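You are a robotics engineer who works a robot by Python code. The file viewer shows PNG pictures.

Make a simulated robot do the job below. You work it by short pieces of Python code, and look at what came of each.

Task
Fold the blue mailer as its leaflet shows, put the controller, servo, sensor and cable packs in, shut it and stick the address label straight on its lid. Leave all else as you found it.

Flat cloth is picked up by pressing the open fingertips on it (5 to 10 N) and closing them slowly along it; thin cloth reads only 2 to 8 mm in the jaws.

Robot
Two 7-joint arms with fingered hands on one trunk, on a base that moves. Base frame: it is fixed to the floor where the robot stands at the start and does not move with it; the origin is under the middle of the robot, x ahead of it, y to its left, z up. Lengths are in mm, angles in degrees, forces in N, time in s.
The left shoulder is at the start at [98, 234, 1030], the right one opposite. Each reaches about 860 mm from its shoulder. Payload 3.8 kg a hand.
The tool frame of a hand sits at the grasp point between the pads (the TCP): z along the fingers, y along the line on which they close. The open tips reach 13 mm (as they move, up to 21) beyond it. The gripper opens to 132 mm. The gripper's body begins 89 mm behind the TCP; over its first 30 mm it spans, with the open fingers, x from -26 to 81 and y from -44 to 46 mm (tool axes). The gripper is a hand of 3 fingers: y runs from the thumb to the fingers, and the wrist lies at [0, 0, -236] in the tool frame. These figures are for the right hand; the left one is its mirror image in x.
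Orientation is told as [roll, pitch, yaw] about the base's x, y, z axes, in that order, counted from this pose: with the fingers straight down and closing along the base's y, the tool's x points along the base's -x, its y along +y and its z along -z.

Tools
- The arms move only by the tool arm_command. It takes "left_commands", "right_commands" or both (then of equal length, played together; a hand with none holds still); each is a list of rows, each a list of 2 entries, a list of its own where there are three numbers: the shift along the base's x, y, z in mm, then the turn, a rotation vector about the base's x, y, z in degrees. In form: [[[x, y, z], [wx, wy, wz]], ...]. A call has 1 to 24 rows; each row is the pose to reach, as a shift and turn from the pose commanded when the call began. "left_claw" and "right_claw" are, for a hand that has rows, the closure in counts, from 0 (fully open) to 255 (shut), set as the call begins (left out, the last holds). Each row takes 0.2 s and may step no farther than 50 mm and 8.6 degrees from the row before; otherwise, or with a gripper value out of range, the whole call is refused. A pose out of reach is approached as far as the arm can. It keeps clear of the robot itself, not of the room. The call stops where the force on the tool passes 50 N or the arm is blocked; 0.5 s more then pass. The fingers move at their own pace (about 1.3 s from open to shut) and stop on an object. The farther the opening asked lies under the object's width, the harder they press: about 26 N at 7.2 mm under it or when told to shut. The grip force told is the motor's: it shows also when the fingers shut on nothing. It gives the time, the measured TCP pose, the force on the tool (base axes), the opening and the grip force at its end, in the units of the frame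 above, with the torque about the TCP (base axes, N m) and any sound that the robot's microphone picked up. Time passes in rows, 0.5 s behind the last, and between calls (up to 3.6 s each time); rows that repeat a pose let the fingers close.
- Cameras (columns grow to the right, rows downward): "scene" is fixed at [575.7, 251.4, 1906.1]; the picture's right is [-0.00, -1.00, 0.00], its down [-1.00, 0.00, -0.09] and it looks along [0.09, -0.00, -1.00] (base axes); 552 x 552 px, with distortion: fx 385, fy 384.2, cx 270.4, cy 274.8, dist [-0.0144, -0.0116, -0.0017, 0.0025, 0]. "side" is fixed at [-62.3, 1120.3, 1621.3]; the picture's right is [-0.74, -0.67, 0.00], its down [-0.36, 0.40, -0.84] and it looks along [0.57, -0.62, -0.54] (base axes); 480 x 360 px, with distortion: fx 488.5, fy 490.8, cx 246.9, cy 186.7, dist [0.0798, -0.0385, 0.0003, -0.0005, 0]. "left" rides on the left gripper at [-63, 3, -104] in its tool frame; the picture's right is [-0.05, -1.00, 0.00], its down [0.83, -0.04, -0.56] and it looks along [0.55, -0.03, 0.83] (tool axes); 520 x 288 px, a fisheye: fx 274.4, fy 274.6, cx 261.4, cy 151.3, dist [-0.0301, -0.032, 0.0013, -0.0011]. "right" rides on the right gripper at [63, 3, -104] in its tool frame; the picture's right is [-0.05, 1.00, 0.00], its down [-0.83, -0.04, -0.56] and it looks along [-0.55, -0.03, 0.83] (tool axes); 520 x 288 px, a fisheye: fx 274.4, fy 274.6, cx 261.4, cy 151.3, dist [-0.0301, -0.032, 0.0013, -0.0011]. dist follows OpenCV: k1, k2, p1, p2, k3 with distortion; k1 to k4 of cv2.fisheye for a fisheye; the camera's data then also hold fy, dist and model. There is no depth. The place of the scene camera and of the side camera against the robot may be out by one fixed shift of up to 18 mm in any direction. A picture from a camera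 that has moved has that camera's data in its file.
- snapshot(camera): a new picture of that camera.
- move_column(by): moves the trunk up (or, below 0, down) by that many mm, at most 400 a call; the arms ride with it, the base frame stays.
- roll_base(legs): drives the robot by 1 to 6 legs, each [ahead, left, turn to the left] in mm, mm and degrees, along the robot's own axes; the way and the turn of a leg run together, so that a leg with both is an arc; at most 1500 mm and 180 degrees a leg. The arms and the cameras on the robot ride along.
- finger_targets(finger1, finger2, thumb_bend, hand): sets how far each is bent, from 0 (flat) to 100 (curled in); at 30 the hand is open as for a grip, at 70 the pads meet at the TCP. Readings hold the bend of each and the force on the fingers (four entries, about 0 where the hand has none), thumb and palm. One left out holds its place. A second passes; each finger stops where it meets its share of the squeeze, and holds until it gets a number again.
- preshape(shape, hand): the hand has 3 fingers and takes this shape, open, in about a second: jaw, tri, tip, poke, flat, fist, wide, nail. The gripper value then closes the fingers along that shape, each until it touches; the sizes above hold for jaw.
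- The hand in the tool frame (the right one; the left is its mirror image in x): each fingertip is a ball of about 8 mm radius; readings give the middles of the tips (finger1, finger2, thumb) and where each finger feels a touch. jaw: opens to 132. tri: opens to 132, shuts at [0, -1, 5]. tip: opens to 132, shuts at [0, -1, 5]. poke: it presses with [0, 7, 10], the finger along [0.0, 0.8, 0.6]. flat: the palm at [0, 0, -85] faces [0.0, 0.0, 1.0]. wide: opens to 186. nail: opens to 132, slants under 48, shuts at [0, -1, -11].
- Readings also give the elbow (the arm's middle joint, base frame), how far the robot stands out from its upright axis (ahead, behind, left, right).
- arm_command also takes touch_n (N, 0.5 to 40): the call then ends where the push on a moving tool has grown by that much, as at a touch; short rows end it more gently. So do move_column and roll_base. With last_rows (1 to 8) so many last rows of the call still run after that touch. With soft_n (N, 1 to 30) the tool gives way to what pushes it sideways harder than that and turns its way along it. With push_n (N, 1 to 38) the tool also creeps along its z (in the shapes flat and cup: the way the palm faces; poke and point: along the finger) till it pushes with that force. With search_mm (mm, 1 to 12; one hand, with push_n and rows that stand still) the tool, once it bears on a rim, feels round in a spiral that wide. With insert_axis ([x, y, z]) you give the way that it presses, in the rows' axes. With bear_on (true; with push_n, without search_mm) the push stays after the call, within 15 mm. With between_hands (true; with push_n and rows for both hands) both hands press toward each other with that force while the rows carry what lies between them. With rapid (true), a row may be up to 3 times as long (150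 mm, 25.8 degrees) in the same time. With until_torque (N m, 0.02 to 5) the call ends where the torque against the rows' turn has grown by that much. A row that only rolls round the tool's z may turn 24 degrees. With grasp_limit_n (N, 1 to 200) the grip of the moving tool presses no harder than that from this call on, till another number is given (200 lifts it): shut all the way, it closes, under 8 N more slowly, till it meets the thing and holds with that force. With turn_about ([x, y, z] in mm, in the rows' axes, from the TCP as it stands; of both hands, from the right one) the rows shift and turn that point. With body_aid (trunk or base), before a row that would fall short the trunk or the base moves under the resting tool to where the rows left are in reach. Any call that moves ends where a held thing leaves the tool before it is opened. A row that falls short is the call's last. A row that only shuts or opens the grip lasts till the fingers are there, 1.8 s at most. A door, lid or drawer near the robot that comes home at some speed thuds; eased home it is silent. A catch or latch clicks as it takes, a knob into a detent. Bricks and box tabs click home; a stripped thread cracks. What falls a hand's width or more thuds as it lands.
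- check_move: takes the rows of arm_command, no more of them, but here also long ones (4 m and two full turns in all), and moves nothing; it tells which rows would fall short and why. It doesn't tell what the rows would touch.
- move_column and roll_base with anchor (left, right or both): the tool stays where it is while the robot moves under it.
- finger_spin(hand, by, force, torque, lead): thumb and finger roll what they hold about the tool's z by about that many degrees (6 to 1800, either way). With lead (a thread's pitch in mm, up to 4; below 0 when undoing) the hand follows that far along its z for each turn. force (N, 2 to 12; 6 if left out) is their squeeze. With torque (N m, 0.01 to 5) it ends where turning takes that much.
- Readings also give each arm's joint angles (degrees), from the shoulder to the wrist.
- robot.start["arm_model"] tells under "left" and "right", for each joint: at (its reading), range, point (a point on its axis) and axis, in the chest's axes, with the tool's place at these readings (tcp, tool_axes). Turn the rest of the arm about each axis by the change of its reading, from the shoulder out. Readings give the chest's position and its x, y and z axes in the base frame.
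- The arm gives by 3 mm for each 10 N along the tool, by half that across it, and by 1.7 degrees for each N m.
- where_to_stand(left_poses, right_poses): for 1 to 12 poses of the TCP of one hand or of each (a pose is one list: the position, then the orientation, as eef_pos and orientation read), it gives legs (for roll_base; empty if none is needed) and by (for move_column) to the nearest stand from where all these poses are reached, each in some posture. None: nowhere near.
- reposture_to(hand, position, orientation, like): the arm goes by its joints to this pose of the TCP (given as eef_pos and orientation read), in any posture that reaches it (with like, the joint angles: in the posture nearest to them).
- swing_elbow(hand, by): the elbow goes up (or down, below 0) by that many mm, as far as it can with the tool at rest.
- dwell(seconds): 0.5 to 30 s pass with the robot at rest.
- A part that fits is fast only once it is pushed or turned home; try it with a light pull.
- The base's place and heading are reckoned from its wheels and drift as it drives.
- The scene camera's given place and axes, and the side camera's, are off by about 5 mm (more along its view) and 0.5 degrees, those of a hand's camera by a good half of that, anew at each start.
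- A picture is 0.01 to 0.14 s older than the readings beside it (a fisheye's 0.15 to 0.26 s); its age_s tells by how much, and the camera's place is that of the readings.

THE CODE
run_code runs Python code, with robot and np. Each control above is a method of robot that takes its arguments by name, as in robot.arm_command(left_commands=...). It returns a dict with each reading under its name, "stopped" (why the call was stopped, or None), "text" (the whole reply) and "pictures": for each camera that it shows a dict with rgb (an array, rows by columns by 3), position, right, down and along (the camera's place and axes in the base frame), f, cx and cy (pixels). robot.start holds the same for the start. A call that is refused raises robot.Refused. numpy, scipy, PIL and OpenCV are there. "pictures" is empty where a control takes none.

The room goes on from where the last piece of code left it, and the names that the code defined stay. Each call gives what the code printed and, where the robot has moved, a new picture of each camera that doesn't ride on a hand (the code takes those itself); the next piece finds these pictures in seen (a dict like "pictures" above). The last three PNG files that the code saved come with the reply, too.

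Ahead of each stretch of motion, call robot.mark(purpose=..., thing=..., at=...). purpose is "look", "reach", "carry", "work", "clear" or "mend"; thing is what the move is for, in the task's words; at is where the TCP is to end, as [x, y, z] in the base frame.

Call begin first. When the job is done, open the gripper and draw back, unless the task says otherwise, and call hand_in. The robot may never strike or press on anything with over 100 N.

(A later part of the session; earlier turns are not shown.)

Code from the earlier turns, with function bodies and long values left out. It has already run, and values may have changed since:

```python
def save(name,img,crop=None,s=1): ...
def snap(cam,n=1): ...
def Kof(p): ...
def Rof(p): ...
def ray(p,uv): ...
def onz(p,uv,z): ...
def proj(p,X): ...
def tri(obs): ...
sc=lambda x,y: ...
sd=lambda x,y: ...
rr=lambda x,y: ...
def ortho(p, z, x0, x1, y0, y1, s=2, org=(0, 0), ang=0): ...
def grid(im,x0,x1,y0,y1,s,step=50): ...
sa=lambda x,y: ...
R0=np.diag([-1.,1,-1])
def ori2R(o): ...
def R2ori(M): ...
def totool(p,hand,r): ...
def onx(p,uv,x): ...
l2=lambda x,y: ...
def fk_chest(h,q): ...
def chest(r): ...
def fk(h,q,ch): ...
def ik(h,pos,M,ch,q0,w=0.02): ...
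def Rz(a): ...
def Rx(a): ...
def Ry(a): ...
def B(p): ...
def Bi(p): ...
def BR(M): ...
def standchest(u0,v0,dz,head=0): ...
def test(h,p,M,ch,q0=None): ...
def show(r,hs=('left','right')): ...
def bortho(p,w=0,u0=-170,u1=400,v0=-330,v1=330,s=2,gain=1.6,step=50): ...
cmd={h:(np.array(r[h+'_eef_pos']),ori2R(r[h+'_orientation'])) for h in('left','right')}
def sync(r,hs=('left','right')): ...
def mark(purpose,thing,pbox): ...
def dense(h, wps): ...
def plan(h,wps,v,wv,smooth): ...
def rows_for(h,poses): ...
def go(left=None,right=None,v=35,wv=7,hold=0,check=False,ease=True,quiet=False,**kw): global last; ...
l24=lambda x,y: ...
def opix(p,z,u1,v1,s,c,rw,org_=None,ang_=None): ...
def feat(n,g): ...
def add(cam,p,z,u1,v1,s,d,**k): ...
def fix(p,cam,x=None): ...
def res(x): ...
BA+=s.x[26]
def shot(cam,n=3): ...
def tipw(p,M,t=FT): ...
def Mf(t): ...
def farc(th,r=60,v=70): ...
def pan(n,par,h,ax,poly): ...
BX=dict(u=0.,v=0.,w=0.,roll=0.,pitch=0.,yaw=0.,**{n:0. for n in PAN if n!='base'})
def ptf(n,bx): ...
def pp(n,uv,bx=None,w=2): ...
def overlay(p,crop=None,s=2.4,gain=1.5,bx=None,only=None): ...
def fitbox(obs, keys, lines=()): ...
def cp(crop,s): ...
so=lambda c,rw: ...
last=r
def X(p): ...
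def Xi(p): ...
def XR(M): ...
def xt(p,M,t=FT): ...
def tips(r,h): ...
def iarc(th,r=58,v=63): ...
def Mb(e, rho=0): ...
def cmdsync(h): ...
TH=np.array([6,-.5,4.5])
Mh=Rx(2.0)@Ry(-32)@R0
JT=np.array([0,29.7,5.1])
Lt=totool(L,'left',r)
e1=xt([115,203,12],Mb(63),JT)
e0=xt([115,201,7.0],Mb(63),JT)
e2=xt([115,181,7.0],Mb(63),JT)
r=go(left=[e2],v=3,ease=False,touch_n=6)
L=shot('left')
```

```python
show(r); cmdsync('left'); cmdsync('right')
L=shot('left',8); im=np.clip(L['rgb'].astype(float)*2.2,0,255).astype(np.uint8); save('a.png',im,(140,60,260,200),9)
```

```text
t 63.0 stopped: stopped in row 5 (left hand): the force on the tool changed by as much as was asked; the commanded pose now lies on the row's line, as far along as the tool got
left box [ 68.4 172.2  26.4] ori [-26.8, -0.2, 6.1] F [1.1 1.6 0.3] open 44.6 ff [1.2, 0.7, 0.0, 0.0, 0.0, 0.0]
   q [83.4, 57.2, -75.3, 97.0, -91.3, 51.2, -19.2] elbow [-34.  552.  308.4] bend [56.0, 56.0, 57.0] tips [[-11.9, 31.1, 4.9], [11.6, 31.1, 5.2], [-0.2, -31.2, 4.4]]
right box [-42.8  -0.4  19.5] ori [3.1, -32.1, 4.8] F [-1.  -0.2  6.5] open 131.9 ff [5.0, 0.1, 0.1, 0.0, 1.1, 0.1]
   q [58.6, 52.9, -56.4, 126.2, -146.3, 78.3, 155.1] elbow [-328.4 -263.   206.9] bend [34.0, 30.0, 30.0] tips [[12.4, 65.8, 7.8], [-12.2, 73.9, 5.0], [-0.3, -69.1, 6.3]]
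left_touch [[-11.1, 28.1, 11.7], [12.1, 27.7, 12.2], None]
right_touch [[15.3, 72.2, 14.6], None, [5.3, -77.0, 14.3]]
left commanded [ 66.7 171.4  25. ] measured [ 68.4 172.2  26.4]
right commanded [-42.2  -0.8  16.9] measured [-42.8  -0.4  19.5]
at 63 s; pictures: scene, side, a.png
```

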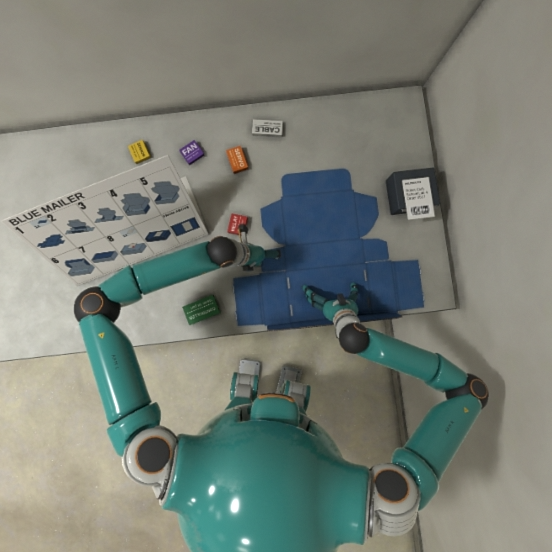

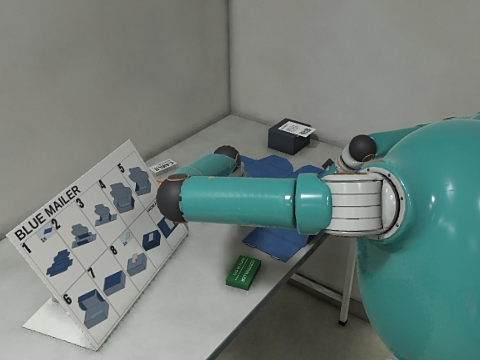

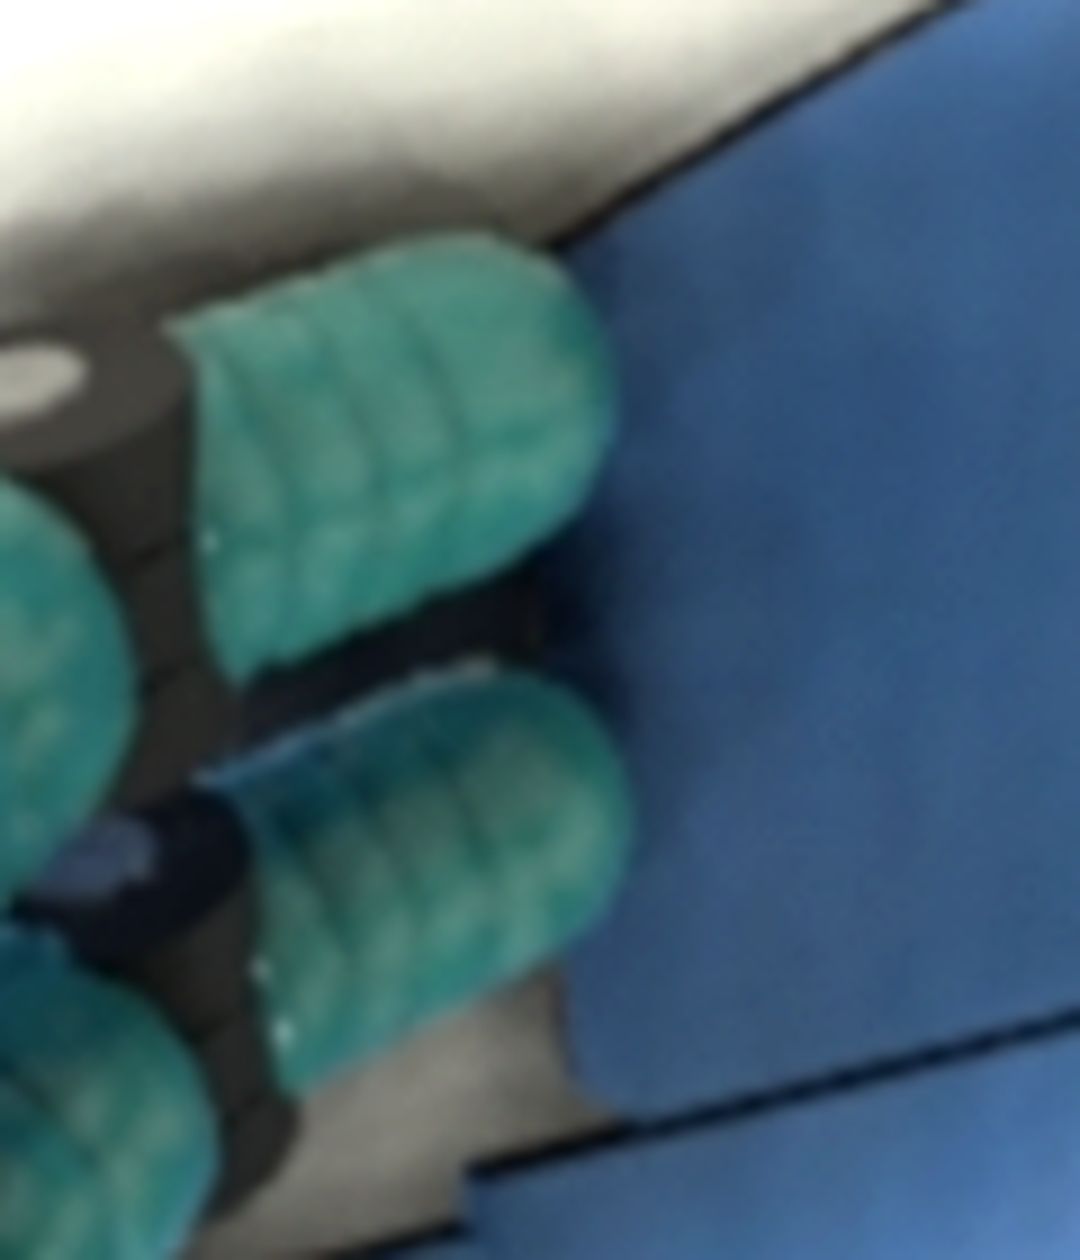

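```python
pr=Bi(cmd['right'][0])
r=go(right=[(pr+[0,0,-7.5],None)],v=4,hold=1)
print(tips(r,'left'),tips(r,'right'))
def ballc(a,e,Lf=71,H=(118.5,1.0),g0=39,e0=63,pre=3.):
    # ball centre (v,w) that stays stuck on the flap's free edge; a flap angle, e hand slope
    psi=g0-(e0-e)-a; s=0
    if psi<0:
        s=min(3,-8*np.radians(psi)); psi=min(0,psi+21.5)
    A=np.radians(a); d=np.array([np.cos(A),np.sin(A)]); n=np.array([-np.sin(A),np.cos(A)])
    return np.array(H)+(Lf-pre+8*np.cos(np.radians(psi)))*d+(1.8-s+8*np.sin(np.radians(psi)))*n
for a,e in[(0,63),(3,61),(7,56),(12,49),(18,41),(24,33)]: print(a,e,ballc(a,e))
JT=np.array([0,30.5,5.1])
def ep(a,e,u=116,**k):
    c=ballc(a,e,**k); return xt([u,c[0],c[1]],Mb(e),JT)
w=[ep(0,63),ep(2,62),ep(5,59),ep(9,54),ep(14,47)]
mark('work','blue mailer',w[-1][0])
r=go(left=w,v=3,wv=2.5,hold=2); print(tips(r,'left')); show(r,['right'])
L=shot('left'); save('b.png',overlay(L))
```

```text
t 64.1 stopped: None
right box [-40.5  -0.1  18.5] ori [2.9, -32.7, 4.9] F [ 1.9  0.3 14.6] open 131.6 ff [7.1, 0.0, 0.0, 0.0, 8.4, 0.0]
   q [58.1, 52.5, -56.6, 125.8, -147.6, 77.9, 155.0] elbow [-330.2 -262.9  208.2] bend [30.0, 30.0, 30.0] tips [[11.9, 72.8, 5.2], [-12.2, 73.9, 5.0], [-0.3, -75.9, 4.1]]
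left_touch [[-11.0, 26.8, 13.8], [11.1, 27.8, 13.3], None]
right_touch [[16.1, 80.3, 10.9], None, [4.4, -84.2, 9.7]]
[[128.  195.2   9.1]
 [104.6 195.3   6.7]
 [116.6 141.4  36.1]] [[  1.8  70.1  10.8]
 [ 22.   70.8  24. ]
 [ 12.5 -78.7  12. ]]
0 63 [192.7   7.8]
3 61 [192.7  11.2]
7 56 [192.6  15.3]
12 49 [191.9  20.3]
18 41 [190.3  26.1]
24 33 [188.   31.6]
t 66.8 stopped: None
left box [ 69.5 176.9  47.2] ori [-43.0, 0.0, 5.9] F [-0.   3.2  0.1] open 44.3 ff [3.9, 0.0, 0.0, 0.0, 0.1, 0.0]
   q [72.9, 63.3, -67.0, 99.8, -80.3, 39.0, -34.5] elbow [-60.8 594.8 292.3] bend [56.0, 57.0, 57.0] tips [[-11.8, 30.6, 4.3], [12.1, 29.7, 5.1], [-0.2, -31.2, 4.4]]
left_touch [[-9.9, 31.6, 14.7], None, None]
right_touch [[16.0, 81.2, 9.8], None, [5.3, -83.9, 10.0]]
[[130.4 193.9  23.2]
 [106.5 192.8  23.2]
 [118.7 148.7  65.3]]
t 66.8 stopped: None
right box [-40.7  -0.2  18. ] ori [2.5, -32.6, 4.9] F [ 0.9 -0.3 15.1] open 131.9 ff [8.4, 0.1, 0.0, 0.0, 7.1, 0.1]
   q [58.3, 52.4, -56.8, 125.8, -147.8, 78.3, 155.1] elbow [-329.1 -257.8  206.7] bend [29.0, 30.0, 30.0] tips [[13.0, 75.4, 4.9], [-12.2, 73.9, 5.0], [-0.3, -75.9, 4.1]]
left_touch [[-9.9, 31.6, 14.7], None, None]
right_touch [[16.0, 81.2, 9.8], None, [5.3, -83.9, 10.0]]
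at 67 s; pictures: scene, side, b.png
```

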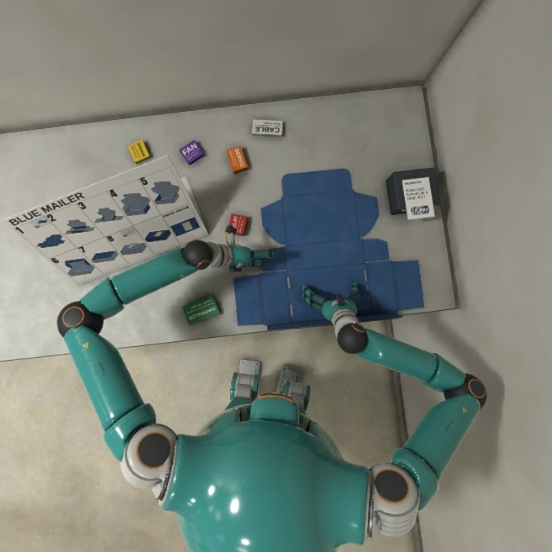

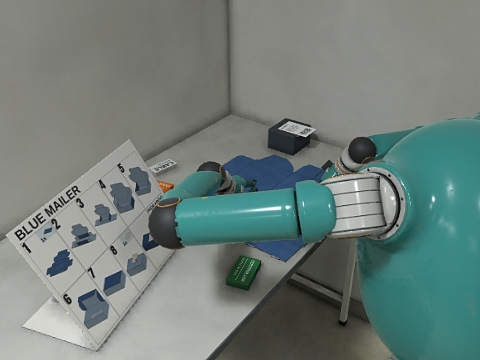

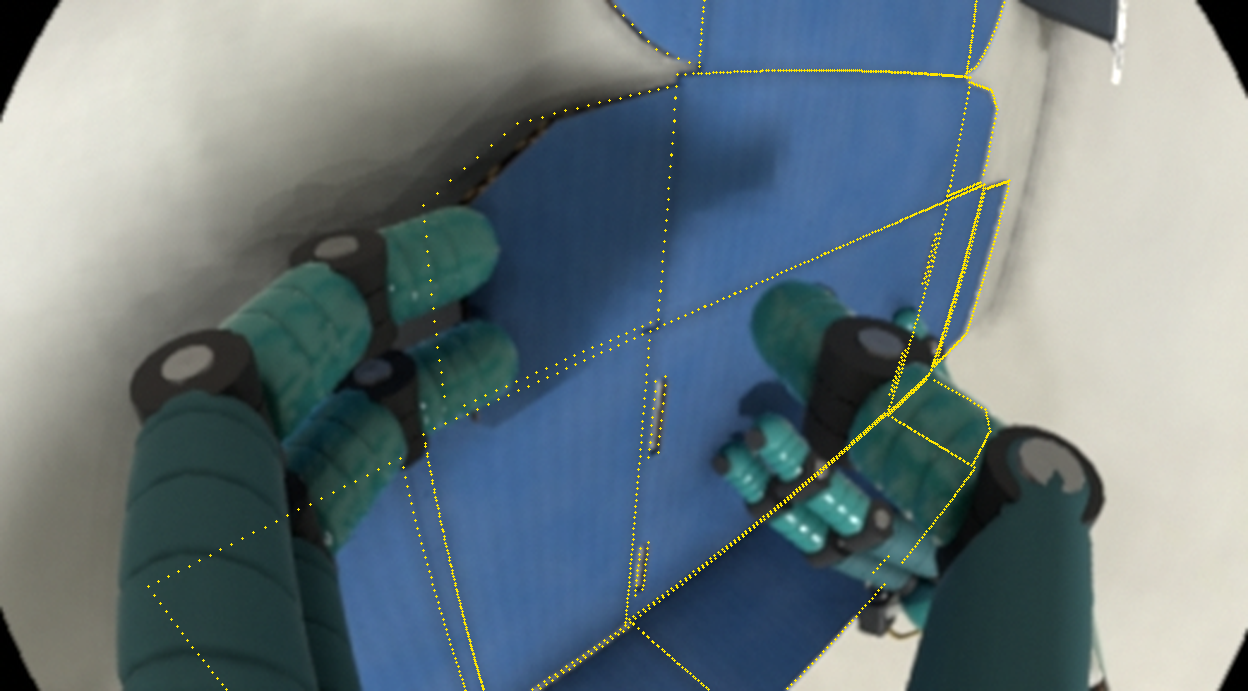

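```python
ch=chest(last)
def trial(h,wps,q=None,ch_=None,w=0.02):
    q=np.array(last[h+'_joint angles']) if q is None else q
    for p,M in wps:
        q,e=ik(h,B(p),BR(M),ch if ch_ is None else ch_,q,w); pts=fk(h,q,ch if ch_ is None else ch_)[2]
        print(h,np.round(p),q.round(),round(e,1),'wrist',Bi(pts[5]).round(),'elbow',Bi(pts[3]).round())
print('shoulders',[Bi(fk(h,last[h+'_joint angles'],ch)[2][1]).round() for h in('left','right')],Bi(ch[0]))
W=[([-110,-20,30],R0),([-170,-20,20],R0),([-170,-20,10],Ry(-17)@R0),([-95,-5,17],Mh)]
trial('right',W)
for back in(50,80):
    c2=(ch[0]+Rz(BA)@[-back,0,0],ch[1]); print(back); trial('right',W,ch_=c2)
    trial('left',[tipw([17,215,20],Mb(22),JT),tipw([17,112,25],Mb(20),JT),tipw([-25,112,55],Mb(12,90),JT),tipw([-62,112,48],Mb(12,110),JT)],ch_=c2)
go(right=[([-42,0,50],Mh)]+W,check=True)
```

```text
shoulders [array([-339.,  446.,  360.]), array([-474.,  -13.,  356.])] [-444.7  228.3  358.9]
right [-110  -20   30] [  67.   51.  -52.  117. -111.   98.  147.] 0.0 wrist [-110.  -20.  266.] elbow [-294. -254.  236.]
right [-170  -20   20] [  61.   56.  -53.  129. -113.   97.  153.] 0.0 wrist [-170.  -20.  256.] elbow [-328. -273.  229.]
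right [-170  -20   10] [  52.   60.  -54.  141. -135.   90.  158.] 0.0 wrist [-239.  -20.  236.] elbow [-372. -287.  217.]
right [-95  -5  17] [  52.   56.  -55.  136. -151.   82.  157.] 0.0 wrist [-220.  -12.  217.] elbow [-363. -274.  200.]
50
right [-110  -20   30] [  70.   46.  -52.  106. -112.   98.  141.] 0.0 wrist [-110.  -20.  266.] elbow [-318. -232.  234.]
right [-170  -20   20] [  64.   51.  -51.  119. -113.   98.  147.] 0.0 wrist [-170.  -20.  256.] elbow [-353. -254.  224.]
right [-170  -20   10] [  55.   56.  -52.  131. -133.   90.  152.] 0.0 wrist [-239.  -20.  236.] elbow [-397. -273.  210.]
right [-95  -5  17] [  55.   52.  -53.  126. -148.   80.  152.] 0.0 wrist [-220.  -12.  217.] elbow [-388. -258.  195.]
left [ 17. 208.  50.] [ 42.  57. -36.  94. -56.  41. -74.] 0.0 wrist [ 17. 427. 139.] elbow [-189.  638.  189.]
left [ 17. 106.  55.] [ 53.  47. -45.  90. -64.  33. -66.] 0.0 wrist [ 17. 328. 136.] elbow [-153.  571.  175.]
left [  6. 117.  56.] [ 54.  52. -55.  90. -29.  27.  -7.] 0.0 wrist [  6. 348. 105.] elbow [-151.  588.  191.]
left [-33. 119.  39.] [ 52.  54. -59.  96. -23.  22.   5.] 0.0 wrist [-33. 350.  88.] elbow [-160.  601.  189.]
80
right [-110  -20   30] [  72.   43.  -51.   98. -113.   98.  137.] 0.0 wrist [-110.  -20.  266.] elbow [-333. -217.  234.]
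right [-170  -20   20] [  66.   48.  -51.  112. -113.   99.  144.] 0.0 wrist [-170.  -20.  256.] elbow [-368. -242.  222.]
right [-170  -20   10] [  57.   53.  -51.  125. -132.   89.  149.] 0.0 wrist [-239.  -20.  236.] elbow [-412. -262.  207.]
right [-95  -5  17] [  57.   49.  -52.  120. -146.   79.  149.] 0.0 wrist [-220.  -12.  217.] elbow [-403. -248.  192.]
left [ 17. 208.  50.] [ 46.  55. -36.  87. -55.  45. -77.] 0.0 wrist [ 17. 427. 139.] elbow [-205.  621.  188.]
left [ 17. 106.  55.] [ 55.  45. -43.  82. -61.  38. -70.] 0.0 wrist [ 17. 328. 136.] elbow [-175.  554.  175.]
left [  6. 117.  56.] [ 57.  50. -54.  82. -28.  32.  -8.] 0.0 wrist [  6. 348. 105.] elbow [-172.  573.  192.]
left [-33. 119.  39.] [ 54.  52. -59.  90. -22.  26.   5.] 0.0 wrist [-33. 350.  88.] elbow [-181.  589.  191.]
every row is in reach
right fingertips at the last pose, as now bent (base frame): [[560.0, 153.0, 789.0], [580.0, 154.0, 802.0], [587.0, 4.0, 791.0]]
at 67 s; pictures: scene, side
```

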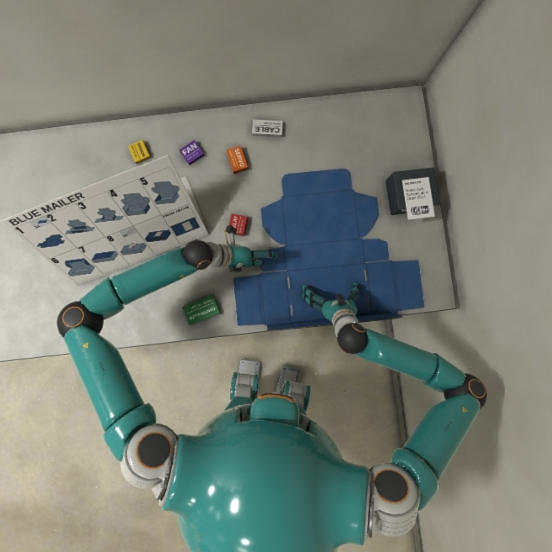

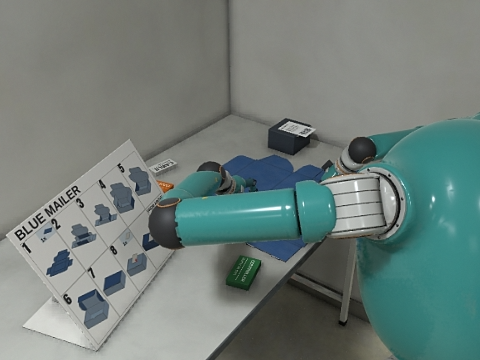

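```python
mark('clear','blue mailer',[30,210,66])
r=go(left=[ep(7,47,pre=0),xt([116,206,18],Mb(46),JT),tipw([35,218,36],Mb(24),JT)],v=14,wv=5,quiet=True)
Mp=Rz(-4.6)@R0
wr=[([-42,0,36],Mh),([-80,4,40],Rz(-3)@Ry(-8)@R0),([-104,5,19],Mp)]
wp=[([-175,5,18],Mp)]
mark('carry','blue mailer',wp[-1][0])
r=go(right=wr,v=22,right_claw=0,quiet=True)
r=go(right=wp,v=13,hold=1); print(Bi(np.array(r['right_fingertips'])@ori2R(r['right_orientation']).T+r['right_eef_pos']))
Sx=shot('scene'); BX.update(u=-110,v=3,yaw=0); save('a.png',overlay(Sx,(200,130,450,370),5,1.2))
L=shot('left'); save('b.png',overlay(L))
```

```text
t 73.0 stopped: None
right box [-175.4    4.2   21. ] ori [0.3, 0.0, 1.8] F [ 0.1 -0.6 -0.7] open 131.9 ff [0.3, 0.0, 0.1, 0.0, 0.2, 0.0]
   q [61.9, 52.4, -54.8, 130.4, -114.2, 98.9, 162.1] elbow [-314.3 -259.6  220.9] bend [30.0, 30.0, 30.0] tips [[12.3, 73.6, 5.0], [-12.2, 73.9, 5.0], [0.4, -74.3, 3.9]]
[[-181.8   78.6   16.4]
 [-157.3   76.9   16.4]
 [-181.7  -69.8   16.7]]
at 73 s; pictures: scene, side, a.png, b.png
```

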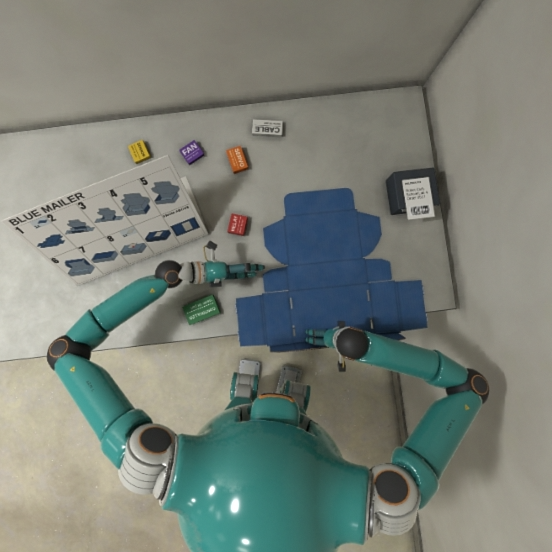

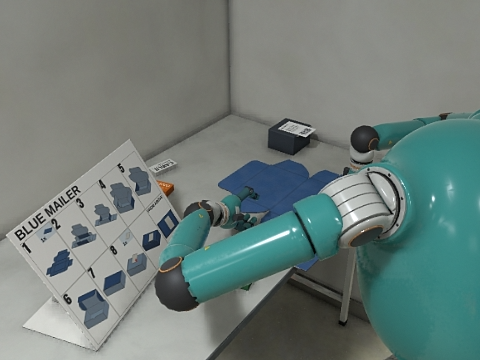

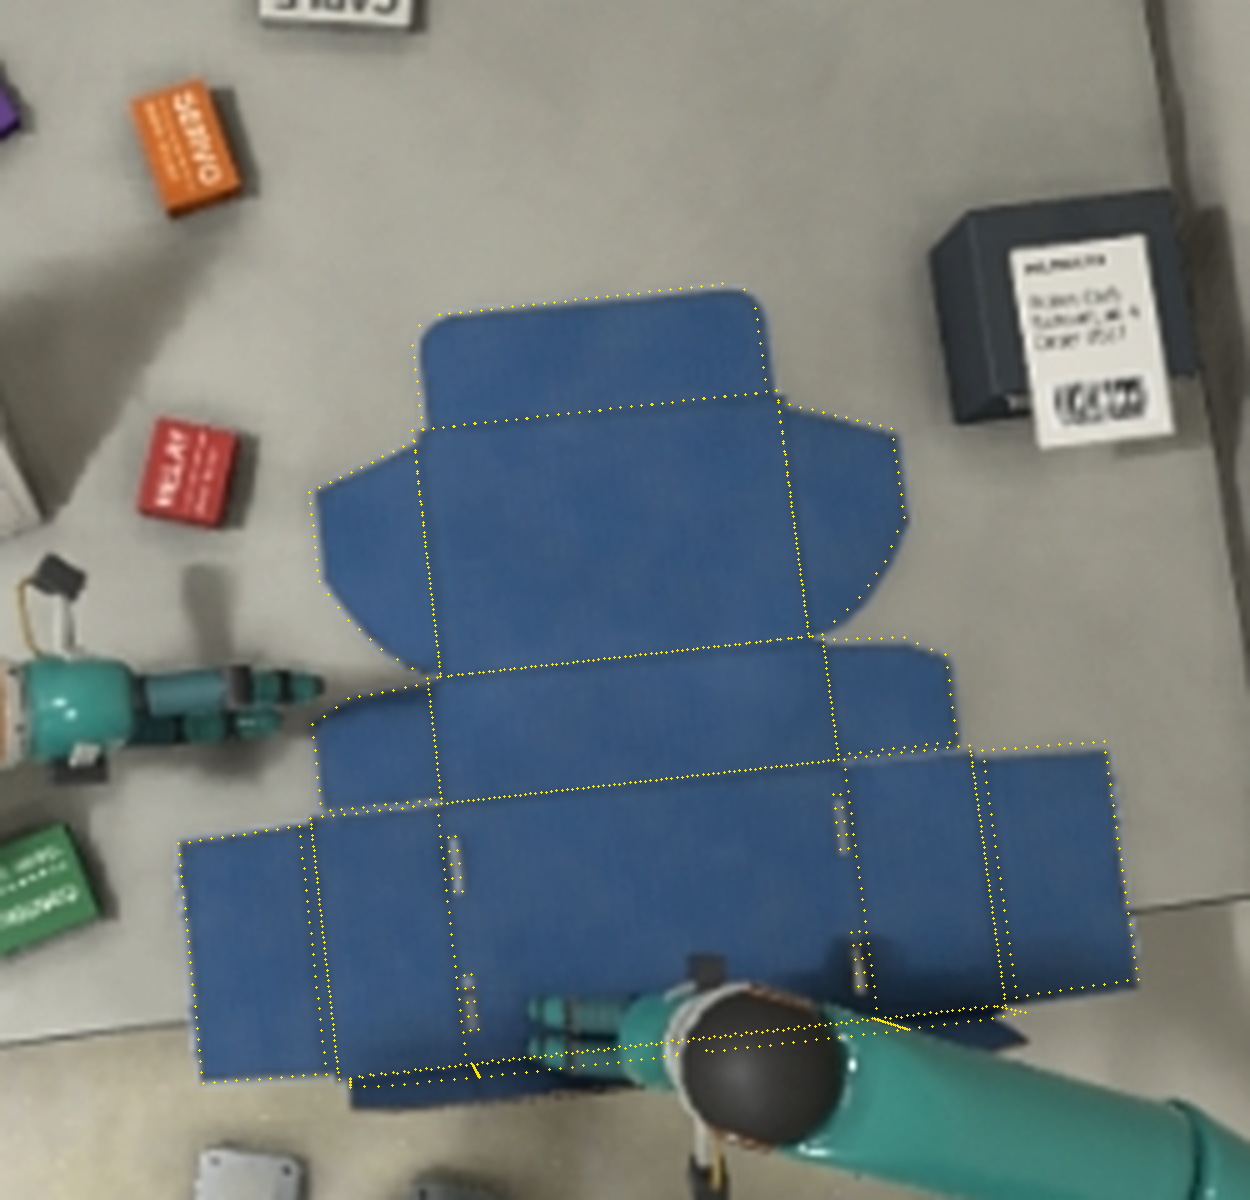

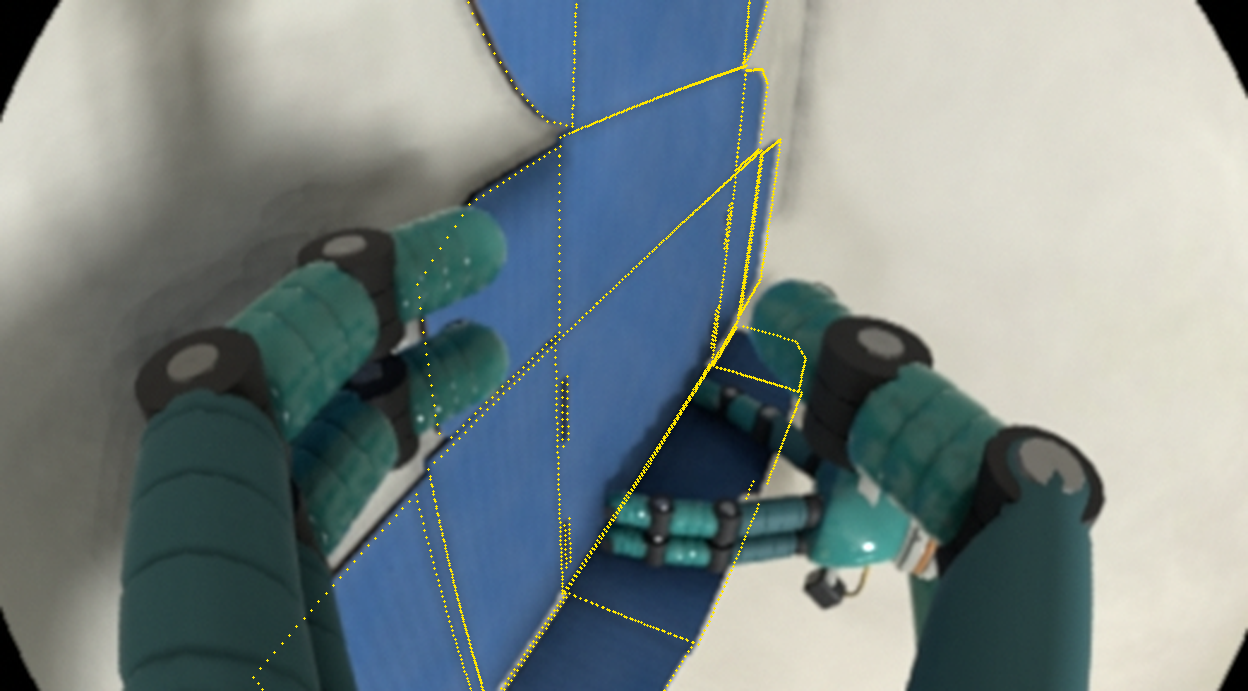

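```python
sync(last,['right']); BX.update(u=-112.5,v=1.5,yaw=0)
def tiltpose(d,dh):
    a=np.radians(d); c=[-142.5-36*np.cos(a)-11.3*np.sin(a),4.4,-1-36*np.sin(a)+11.3*np.cos(a)]
    return tipw(c,Ry(-dh)@Mp,TH)
wr=[tiltpose(0,2),tiltpose(5,7),tiltpose(10,12),tiltpose(16,17)]
go(right=wr,check=True)
mark('work','blue mailer',wr[-1][0])
r=go(right=wr,v=4,wv=3,hold=2); print(Bi(np.array(r['right_fingertips'])@ori2R(r['right_orientation']).T+r['right_eef_pos']))
BX.update(u=-114,w=8,pitch=-16,back=-9,lid=-5)
L=shot('left'); save('b.png',overlay(L))
```

```text
every row is in reach
right fingertips at the last pose, as now bent (base frame): [[482.0, 154.0, 777.0], [505.0, 155.0, 783.0], [499.0, 5.0, 778.0]]
t 75.1 stopped: None
right box [-175.4    4.5    5.4] ori [1.7, -16.9, 1.5] F [-0.8 -1.7  4. ] open 131.5 ff [1.1, 2.3, 0.0, 0.1, 1.0, 0.1]
   q [53.9, 55.9, -58.7, 141.4, -138.3, 92.8, 166.3] elbow [-355.3 -272.5  206.2] bend [30.0, 30.0, 30.0] tips [[12.3, 73.6, 5.0], [-12.2, 73.9, 5.0], [0.4, -74.3, 3.9]]
right_touch [[10.7, 74.6, 12.6], [-12.0, 73.8, 12.5], [0.4, -74.9, 12.4]]
[[-180.1   78.9   -0.9]
 [-156.7   77.2    6.3]
 [-180.3  -69.5   -0.6]]
at 75 s; pictures: scene, side, b.png
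```

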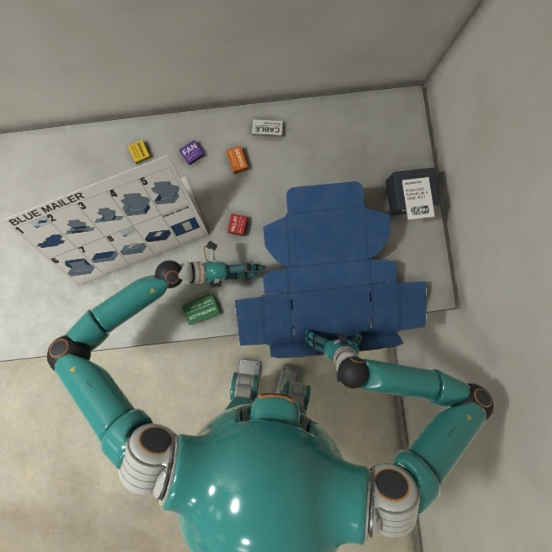

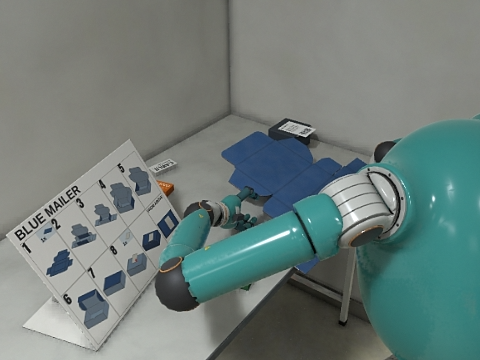

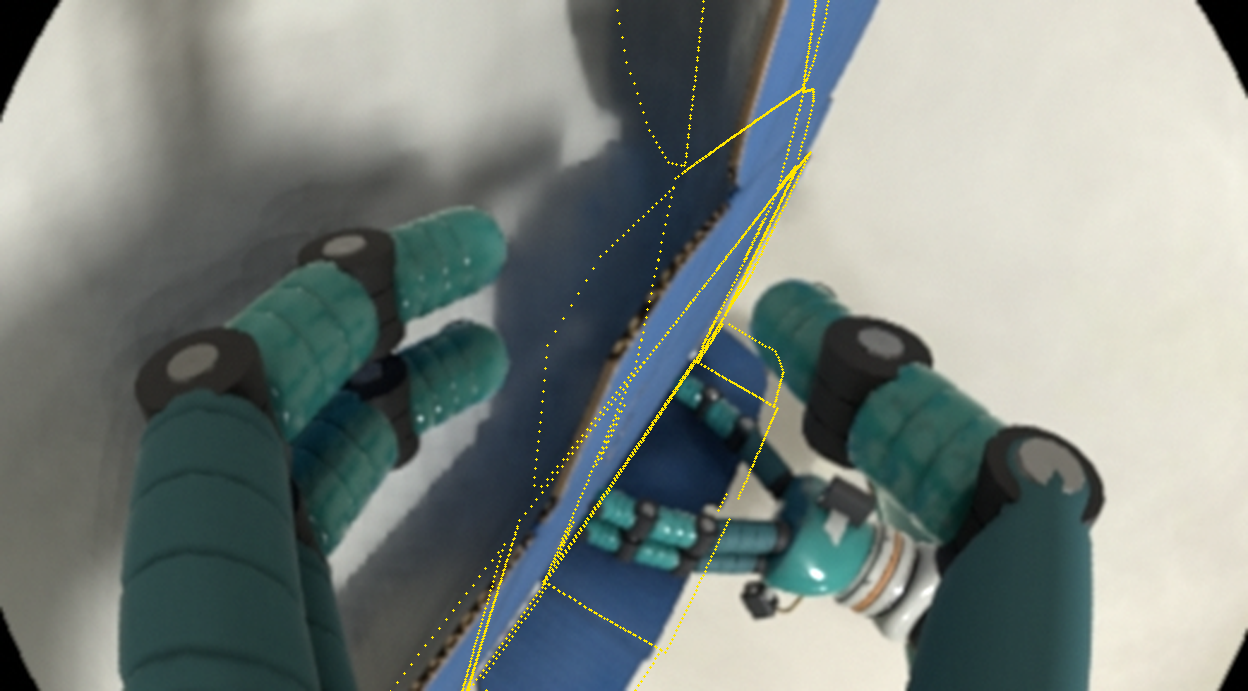

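```python
Sx=shot('scene');Dx=shot('side')
BX.update(back=0,lid=0,pitch=-18)
fitbox([(L,'beL',(132,189),l24(620,358)),(L,'beL',(145,166),l24(668,285)),(L,'back',(152,118),l24(738,190)),(L,'back',(152,-118),l24(831,99))],['pitch','back','w'],
 [(L,'inL',(73,203),(70.4,275),l24(440,685)),(L,'inL',(73,203),(70.4,275),l24(500,600))])
print(pp('back',[(77,110),(127,110),(152,110)],w=-1),pp('beL',[(85,189),(132,189)],w=-1))
save('a.png',overlay(Sx,(200,130,450,370),5,1.2)); save('b.png',overlay(L)); save('c.png',overlay(Dx,(170,100,380,290),5,1.2))
```

```text
{'pitch': -10.4, 'back': 4.3, 'w': 24.8} res [-2.2  2.3  1.5 -4.9 -0.4  0.6  1.4 -2.3 -0.3  0.4]
[[-37.9 111.5  37.7]
 [ 10.4 111.5  50.4]
 [ 34.6 111.5  56.8]] [[-30.2 190.5  39.8]
 [ 15.3 190.5  51.7]]
at 75 s; pictures: a.png, b.png, c.png
```

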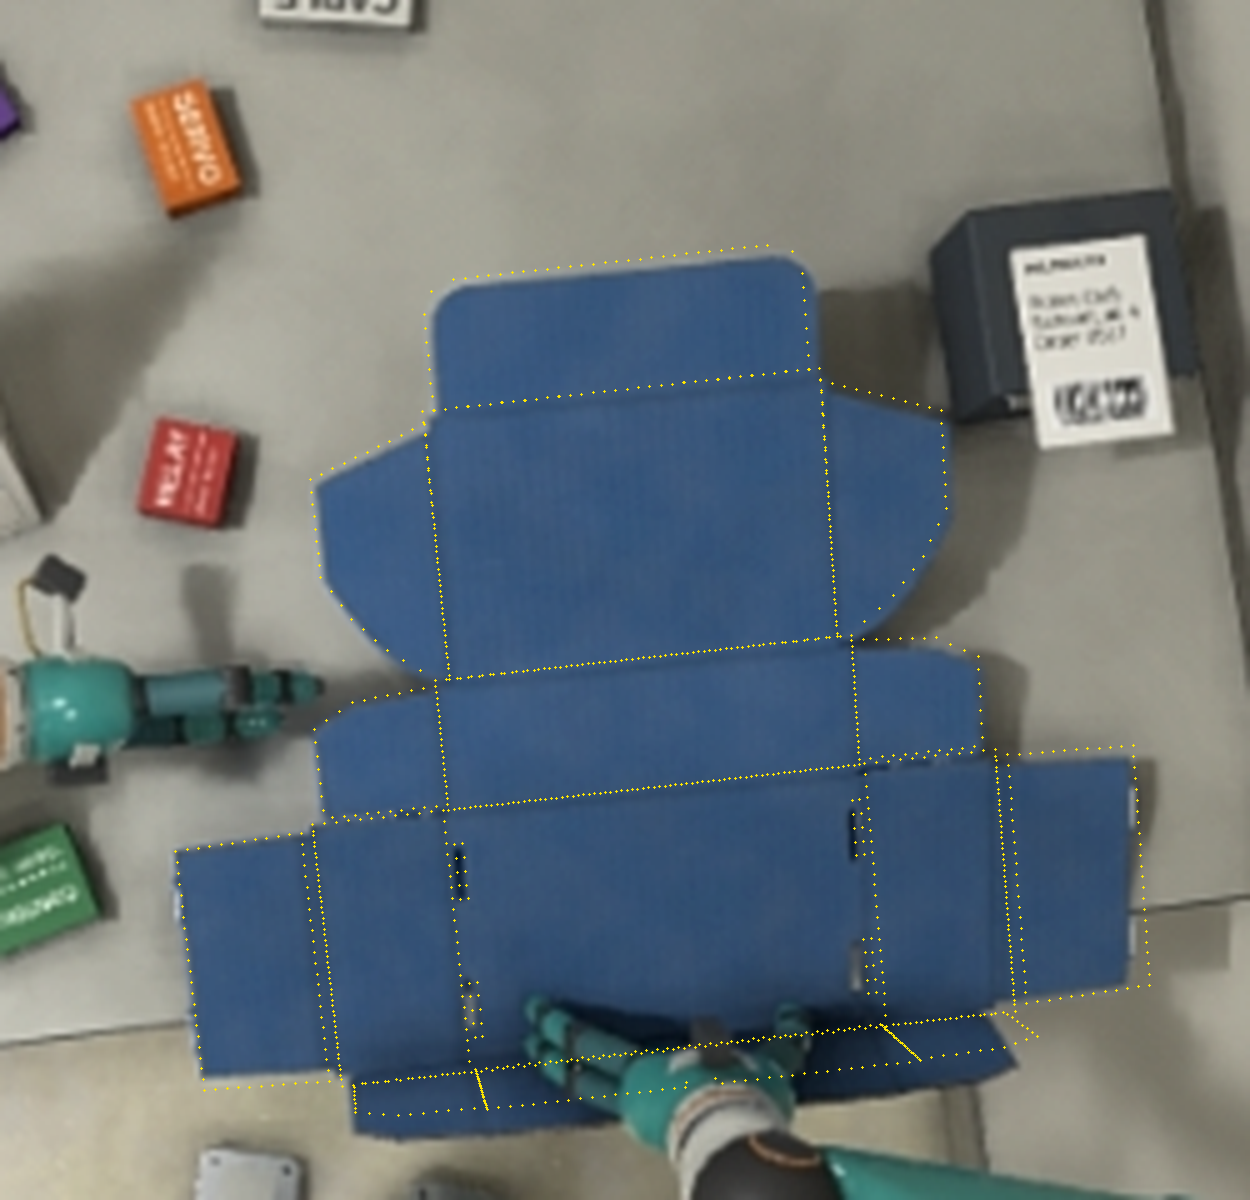

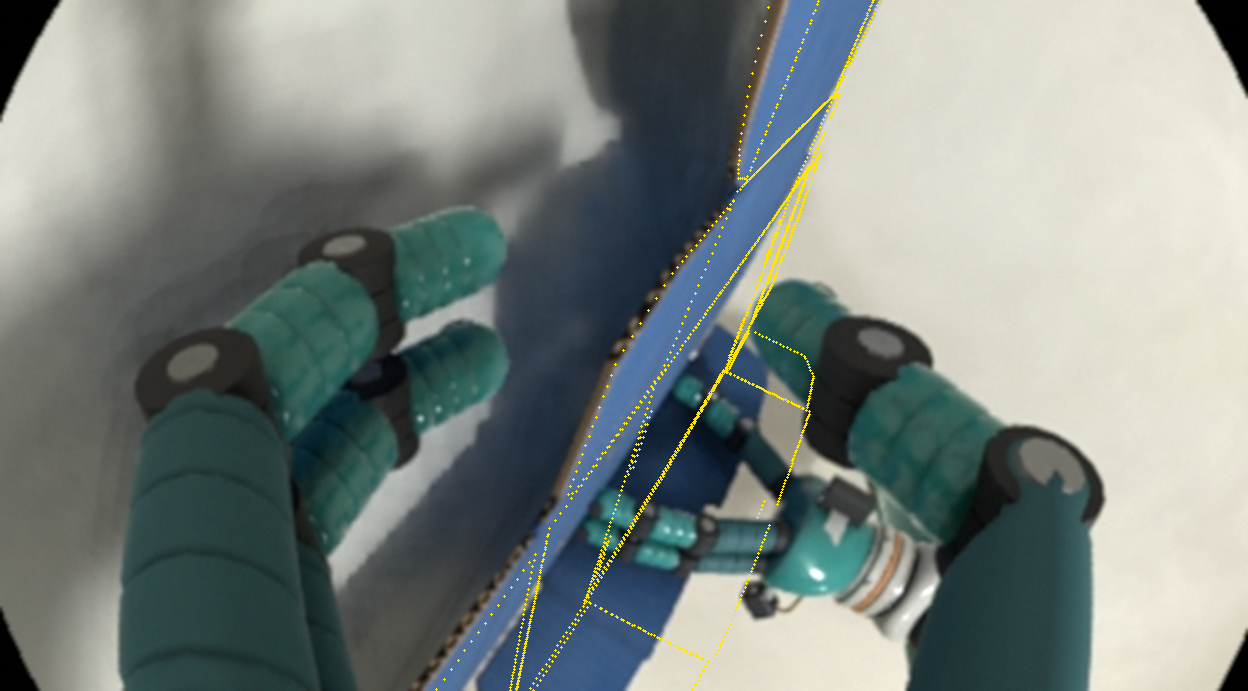

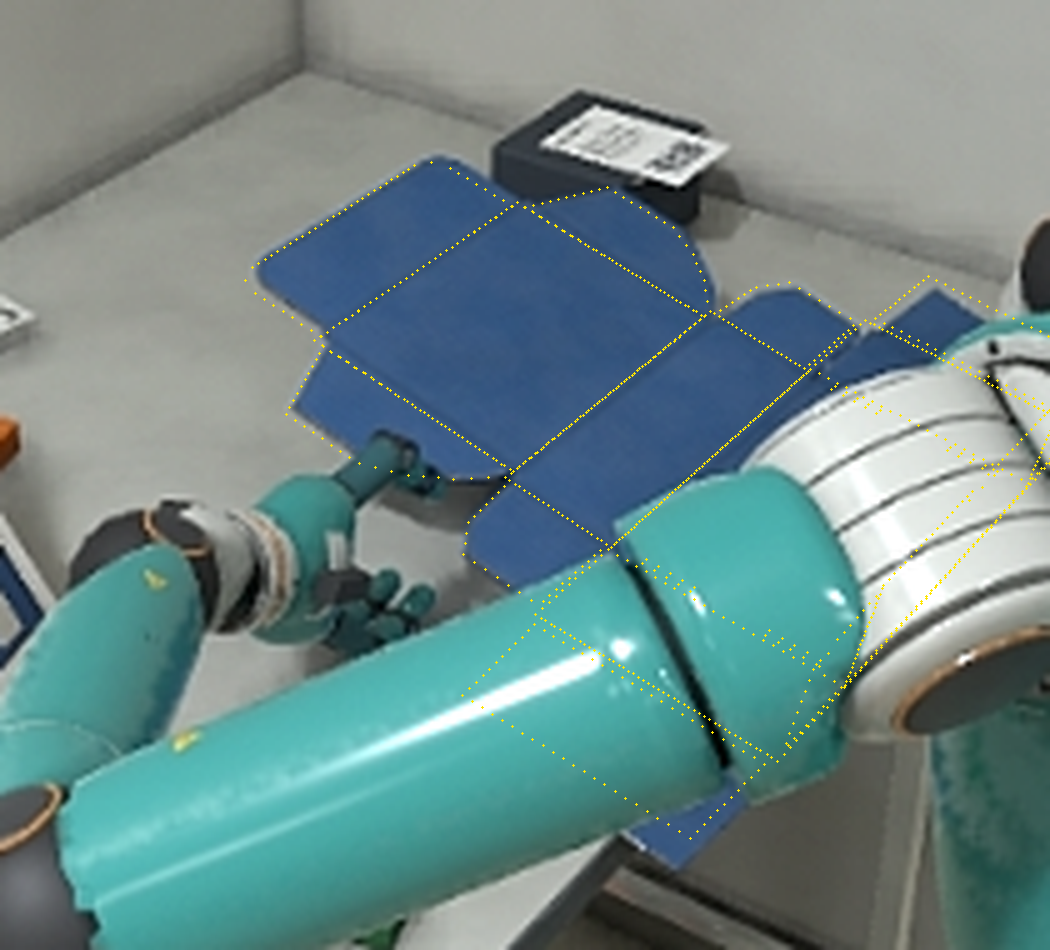

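```python
JT=np.array([0,29.7,5.1])
wl=[tipw([14,200,28],Mb(17,10),JT),tipw([11,150,30],Mb(14,18),JT),tipw([11,114,35],Mb(13,22),JT)]
go(left=wl,check=True)
mark('reach','blue mailer',wl[-1][0])
r=go(left=wl,v=18,wv=6)
L=shot('left'); save('a.png',overlay(L))
mark('clear','blue mailer',[-160,0,50])
r=go(right=[tiltpose(8,12),tiltpose(-3,8),([-155,0,52],Ry(-12)@Mp)],v=10,wv=5); show(r,['left'])
BX.update(u=-114,w=0,pitch=0,back=35)
L=shot('left'); save('b.png',overlay(L)); Sx=shot('scene'); save('c.png',overlay(Sx,(200,130,450,370),5,1.2))
```

```text
every row is in reach
left fingertips at the last pose, as now bent (base frame): [[679.0, 212.0, 810.0], [657.0, 207.0, 819.0], [692.0, 200.0, 870.0]]
t 77.3 stopped: None
left box [ 23.3 111.8  61.3] ori [-76.0, 21.3, 11.5] F [ 0.   1.1 -0.4] open 43.8 ff [0.1, 0.4, 0.0, 0.0, 0.0, 0.1]
   q [48.4, 51.1, -49.3, 98.0, -47.7, 24.5, -59.9] elbow [-119.6  599.6  172.1] bend [57.0, 57.0, 57.0] tips [[-12.5, 30.1, 5.1], [12.1, 29.7, 5.1], [-0.2, -31.2, 4.4]]
left_touch [None, [16.6, 28.8, -75.6], None]
right_touch [None, [-11.2, 73.0, 11.5], [-0.1, -74.9, 12.8]]
t 79.1 stopped: None
right box [-154.4   -0.1   48.5] ori [0.7, -11.8, 1.6] F [-0.3 -0.1 -0.3] open 131.7 ff [0.0, 0.0, 0.1, 0.0, 0.1, 0.0]
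   q [62.3, 55.1, -52.7, 137.7, -122.0, 98.0, 165.0] elbow [-319.3 -268.3  231.3] bend [30.0, 30.0, 28.0] tips [[12.7, 74.0, 5.7], [-12.2, 73.9, 5.0], [0.1, -76.1, 3.8]]
left_touch [None, [14.4, 23.6, 5.1], None]
t 79.1 stopped: None
left box [ 23.3 111.8  61.4] ori [-75.9, 21.2, 11.5] F [ 0.2  0.8 -1.7] open 43.6 ff [0.0, 0.6, 0.1, 0.1, 0.1, 0.0]
   q [48.5, 51.2, -49.4, 98.2, -47.7, 24.4, -59.9] elbow [-119.6  599.6  172.1] bend [57.0, 57.0, 57.0] tips [[-12.5, 30.1, 5.1], [12.1, 29.7, 5.1], [-0.2, -31.2, 4.4]]
left_touch [None, [14.4, 23.6, 5.1], None]
at 79 s; pictures: scene, side, a.png, b.png, c.png
```

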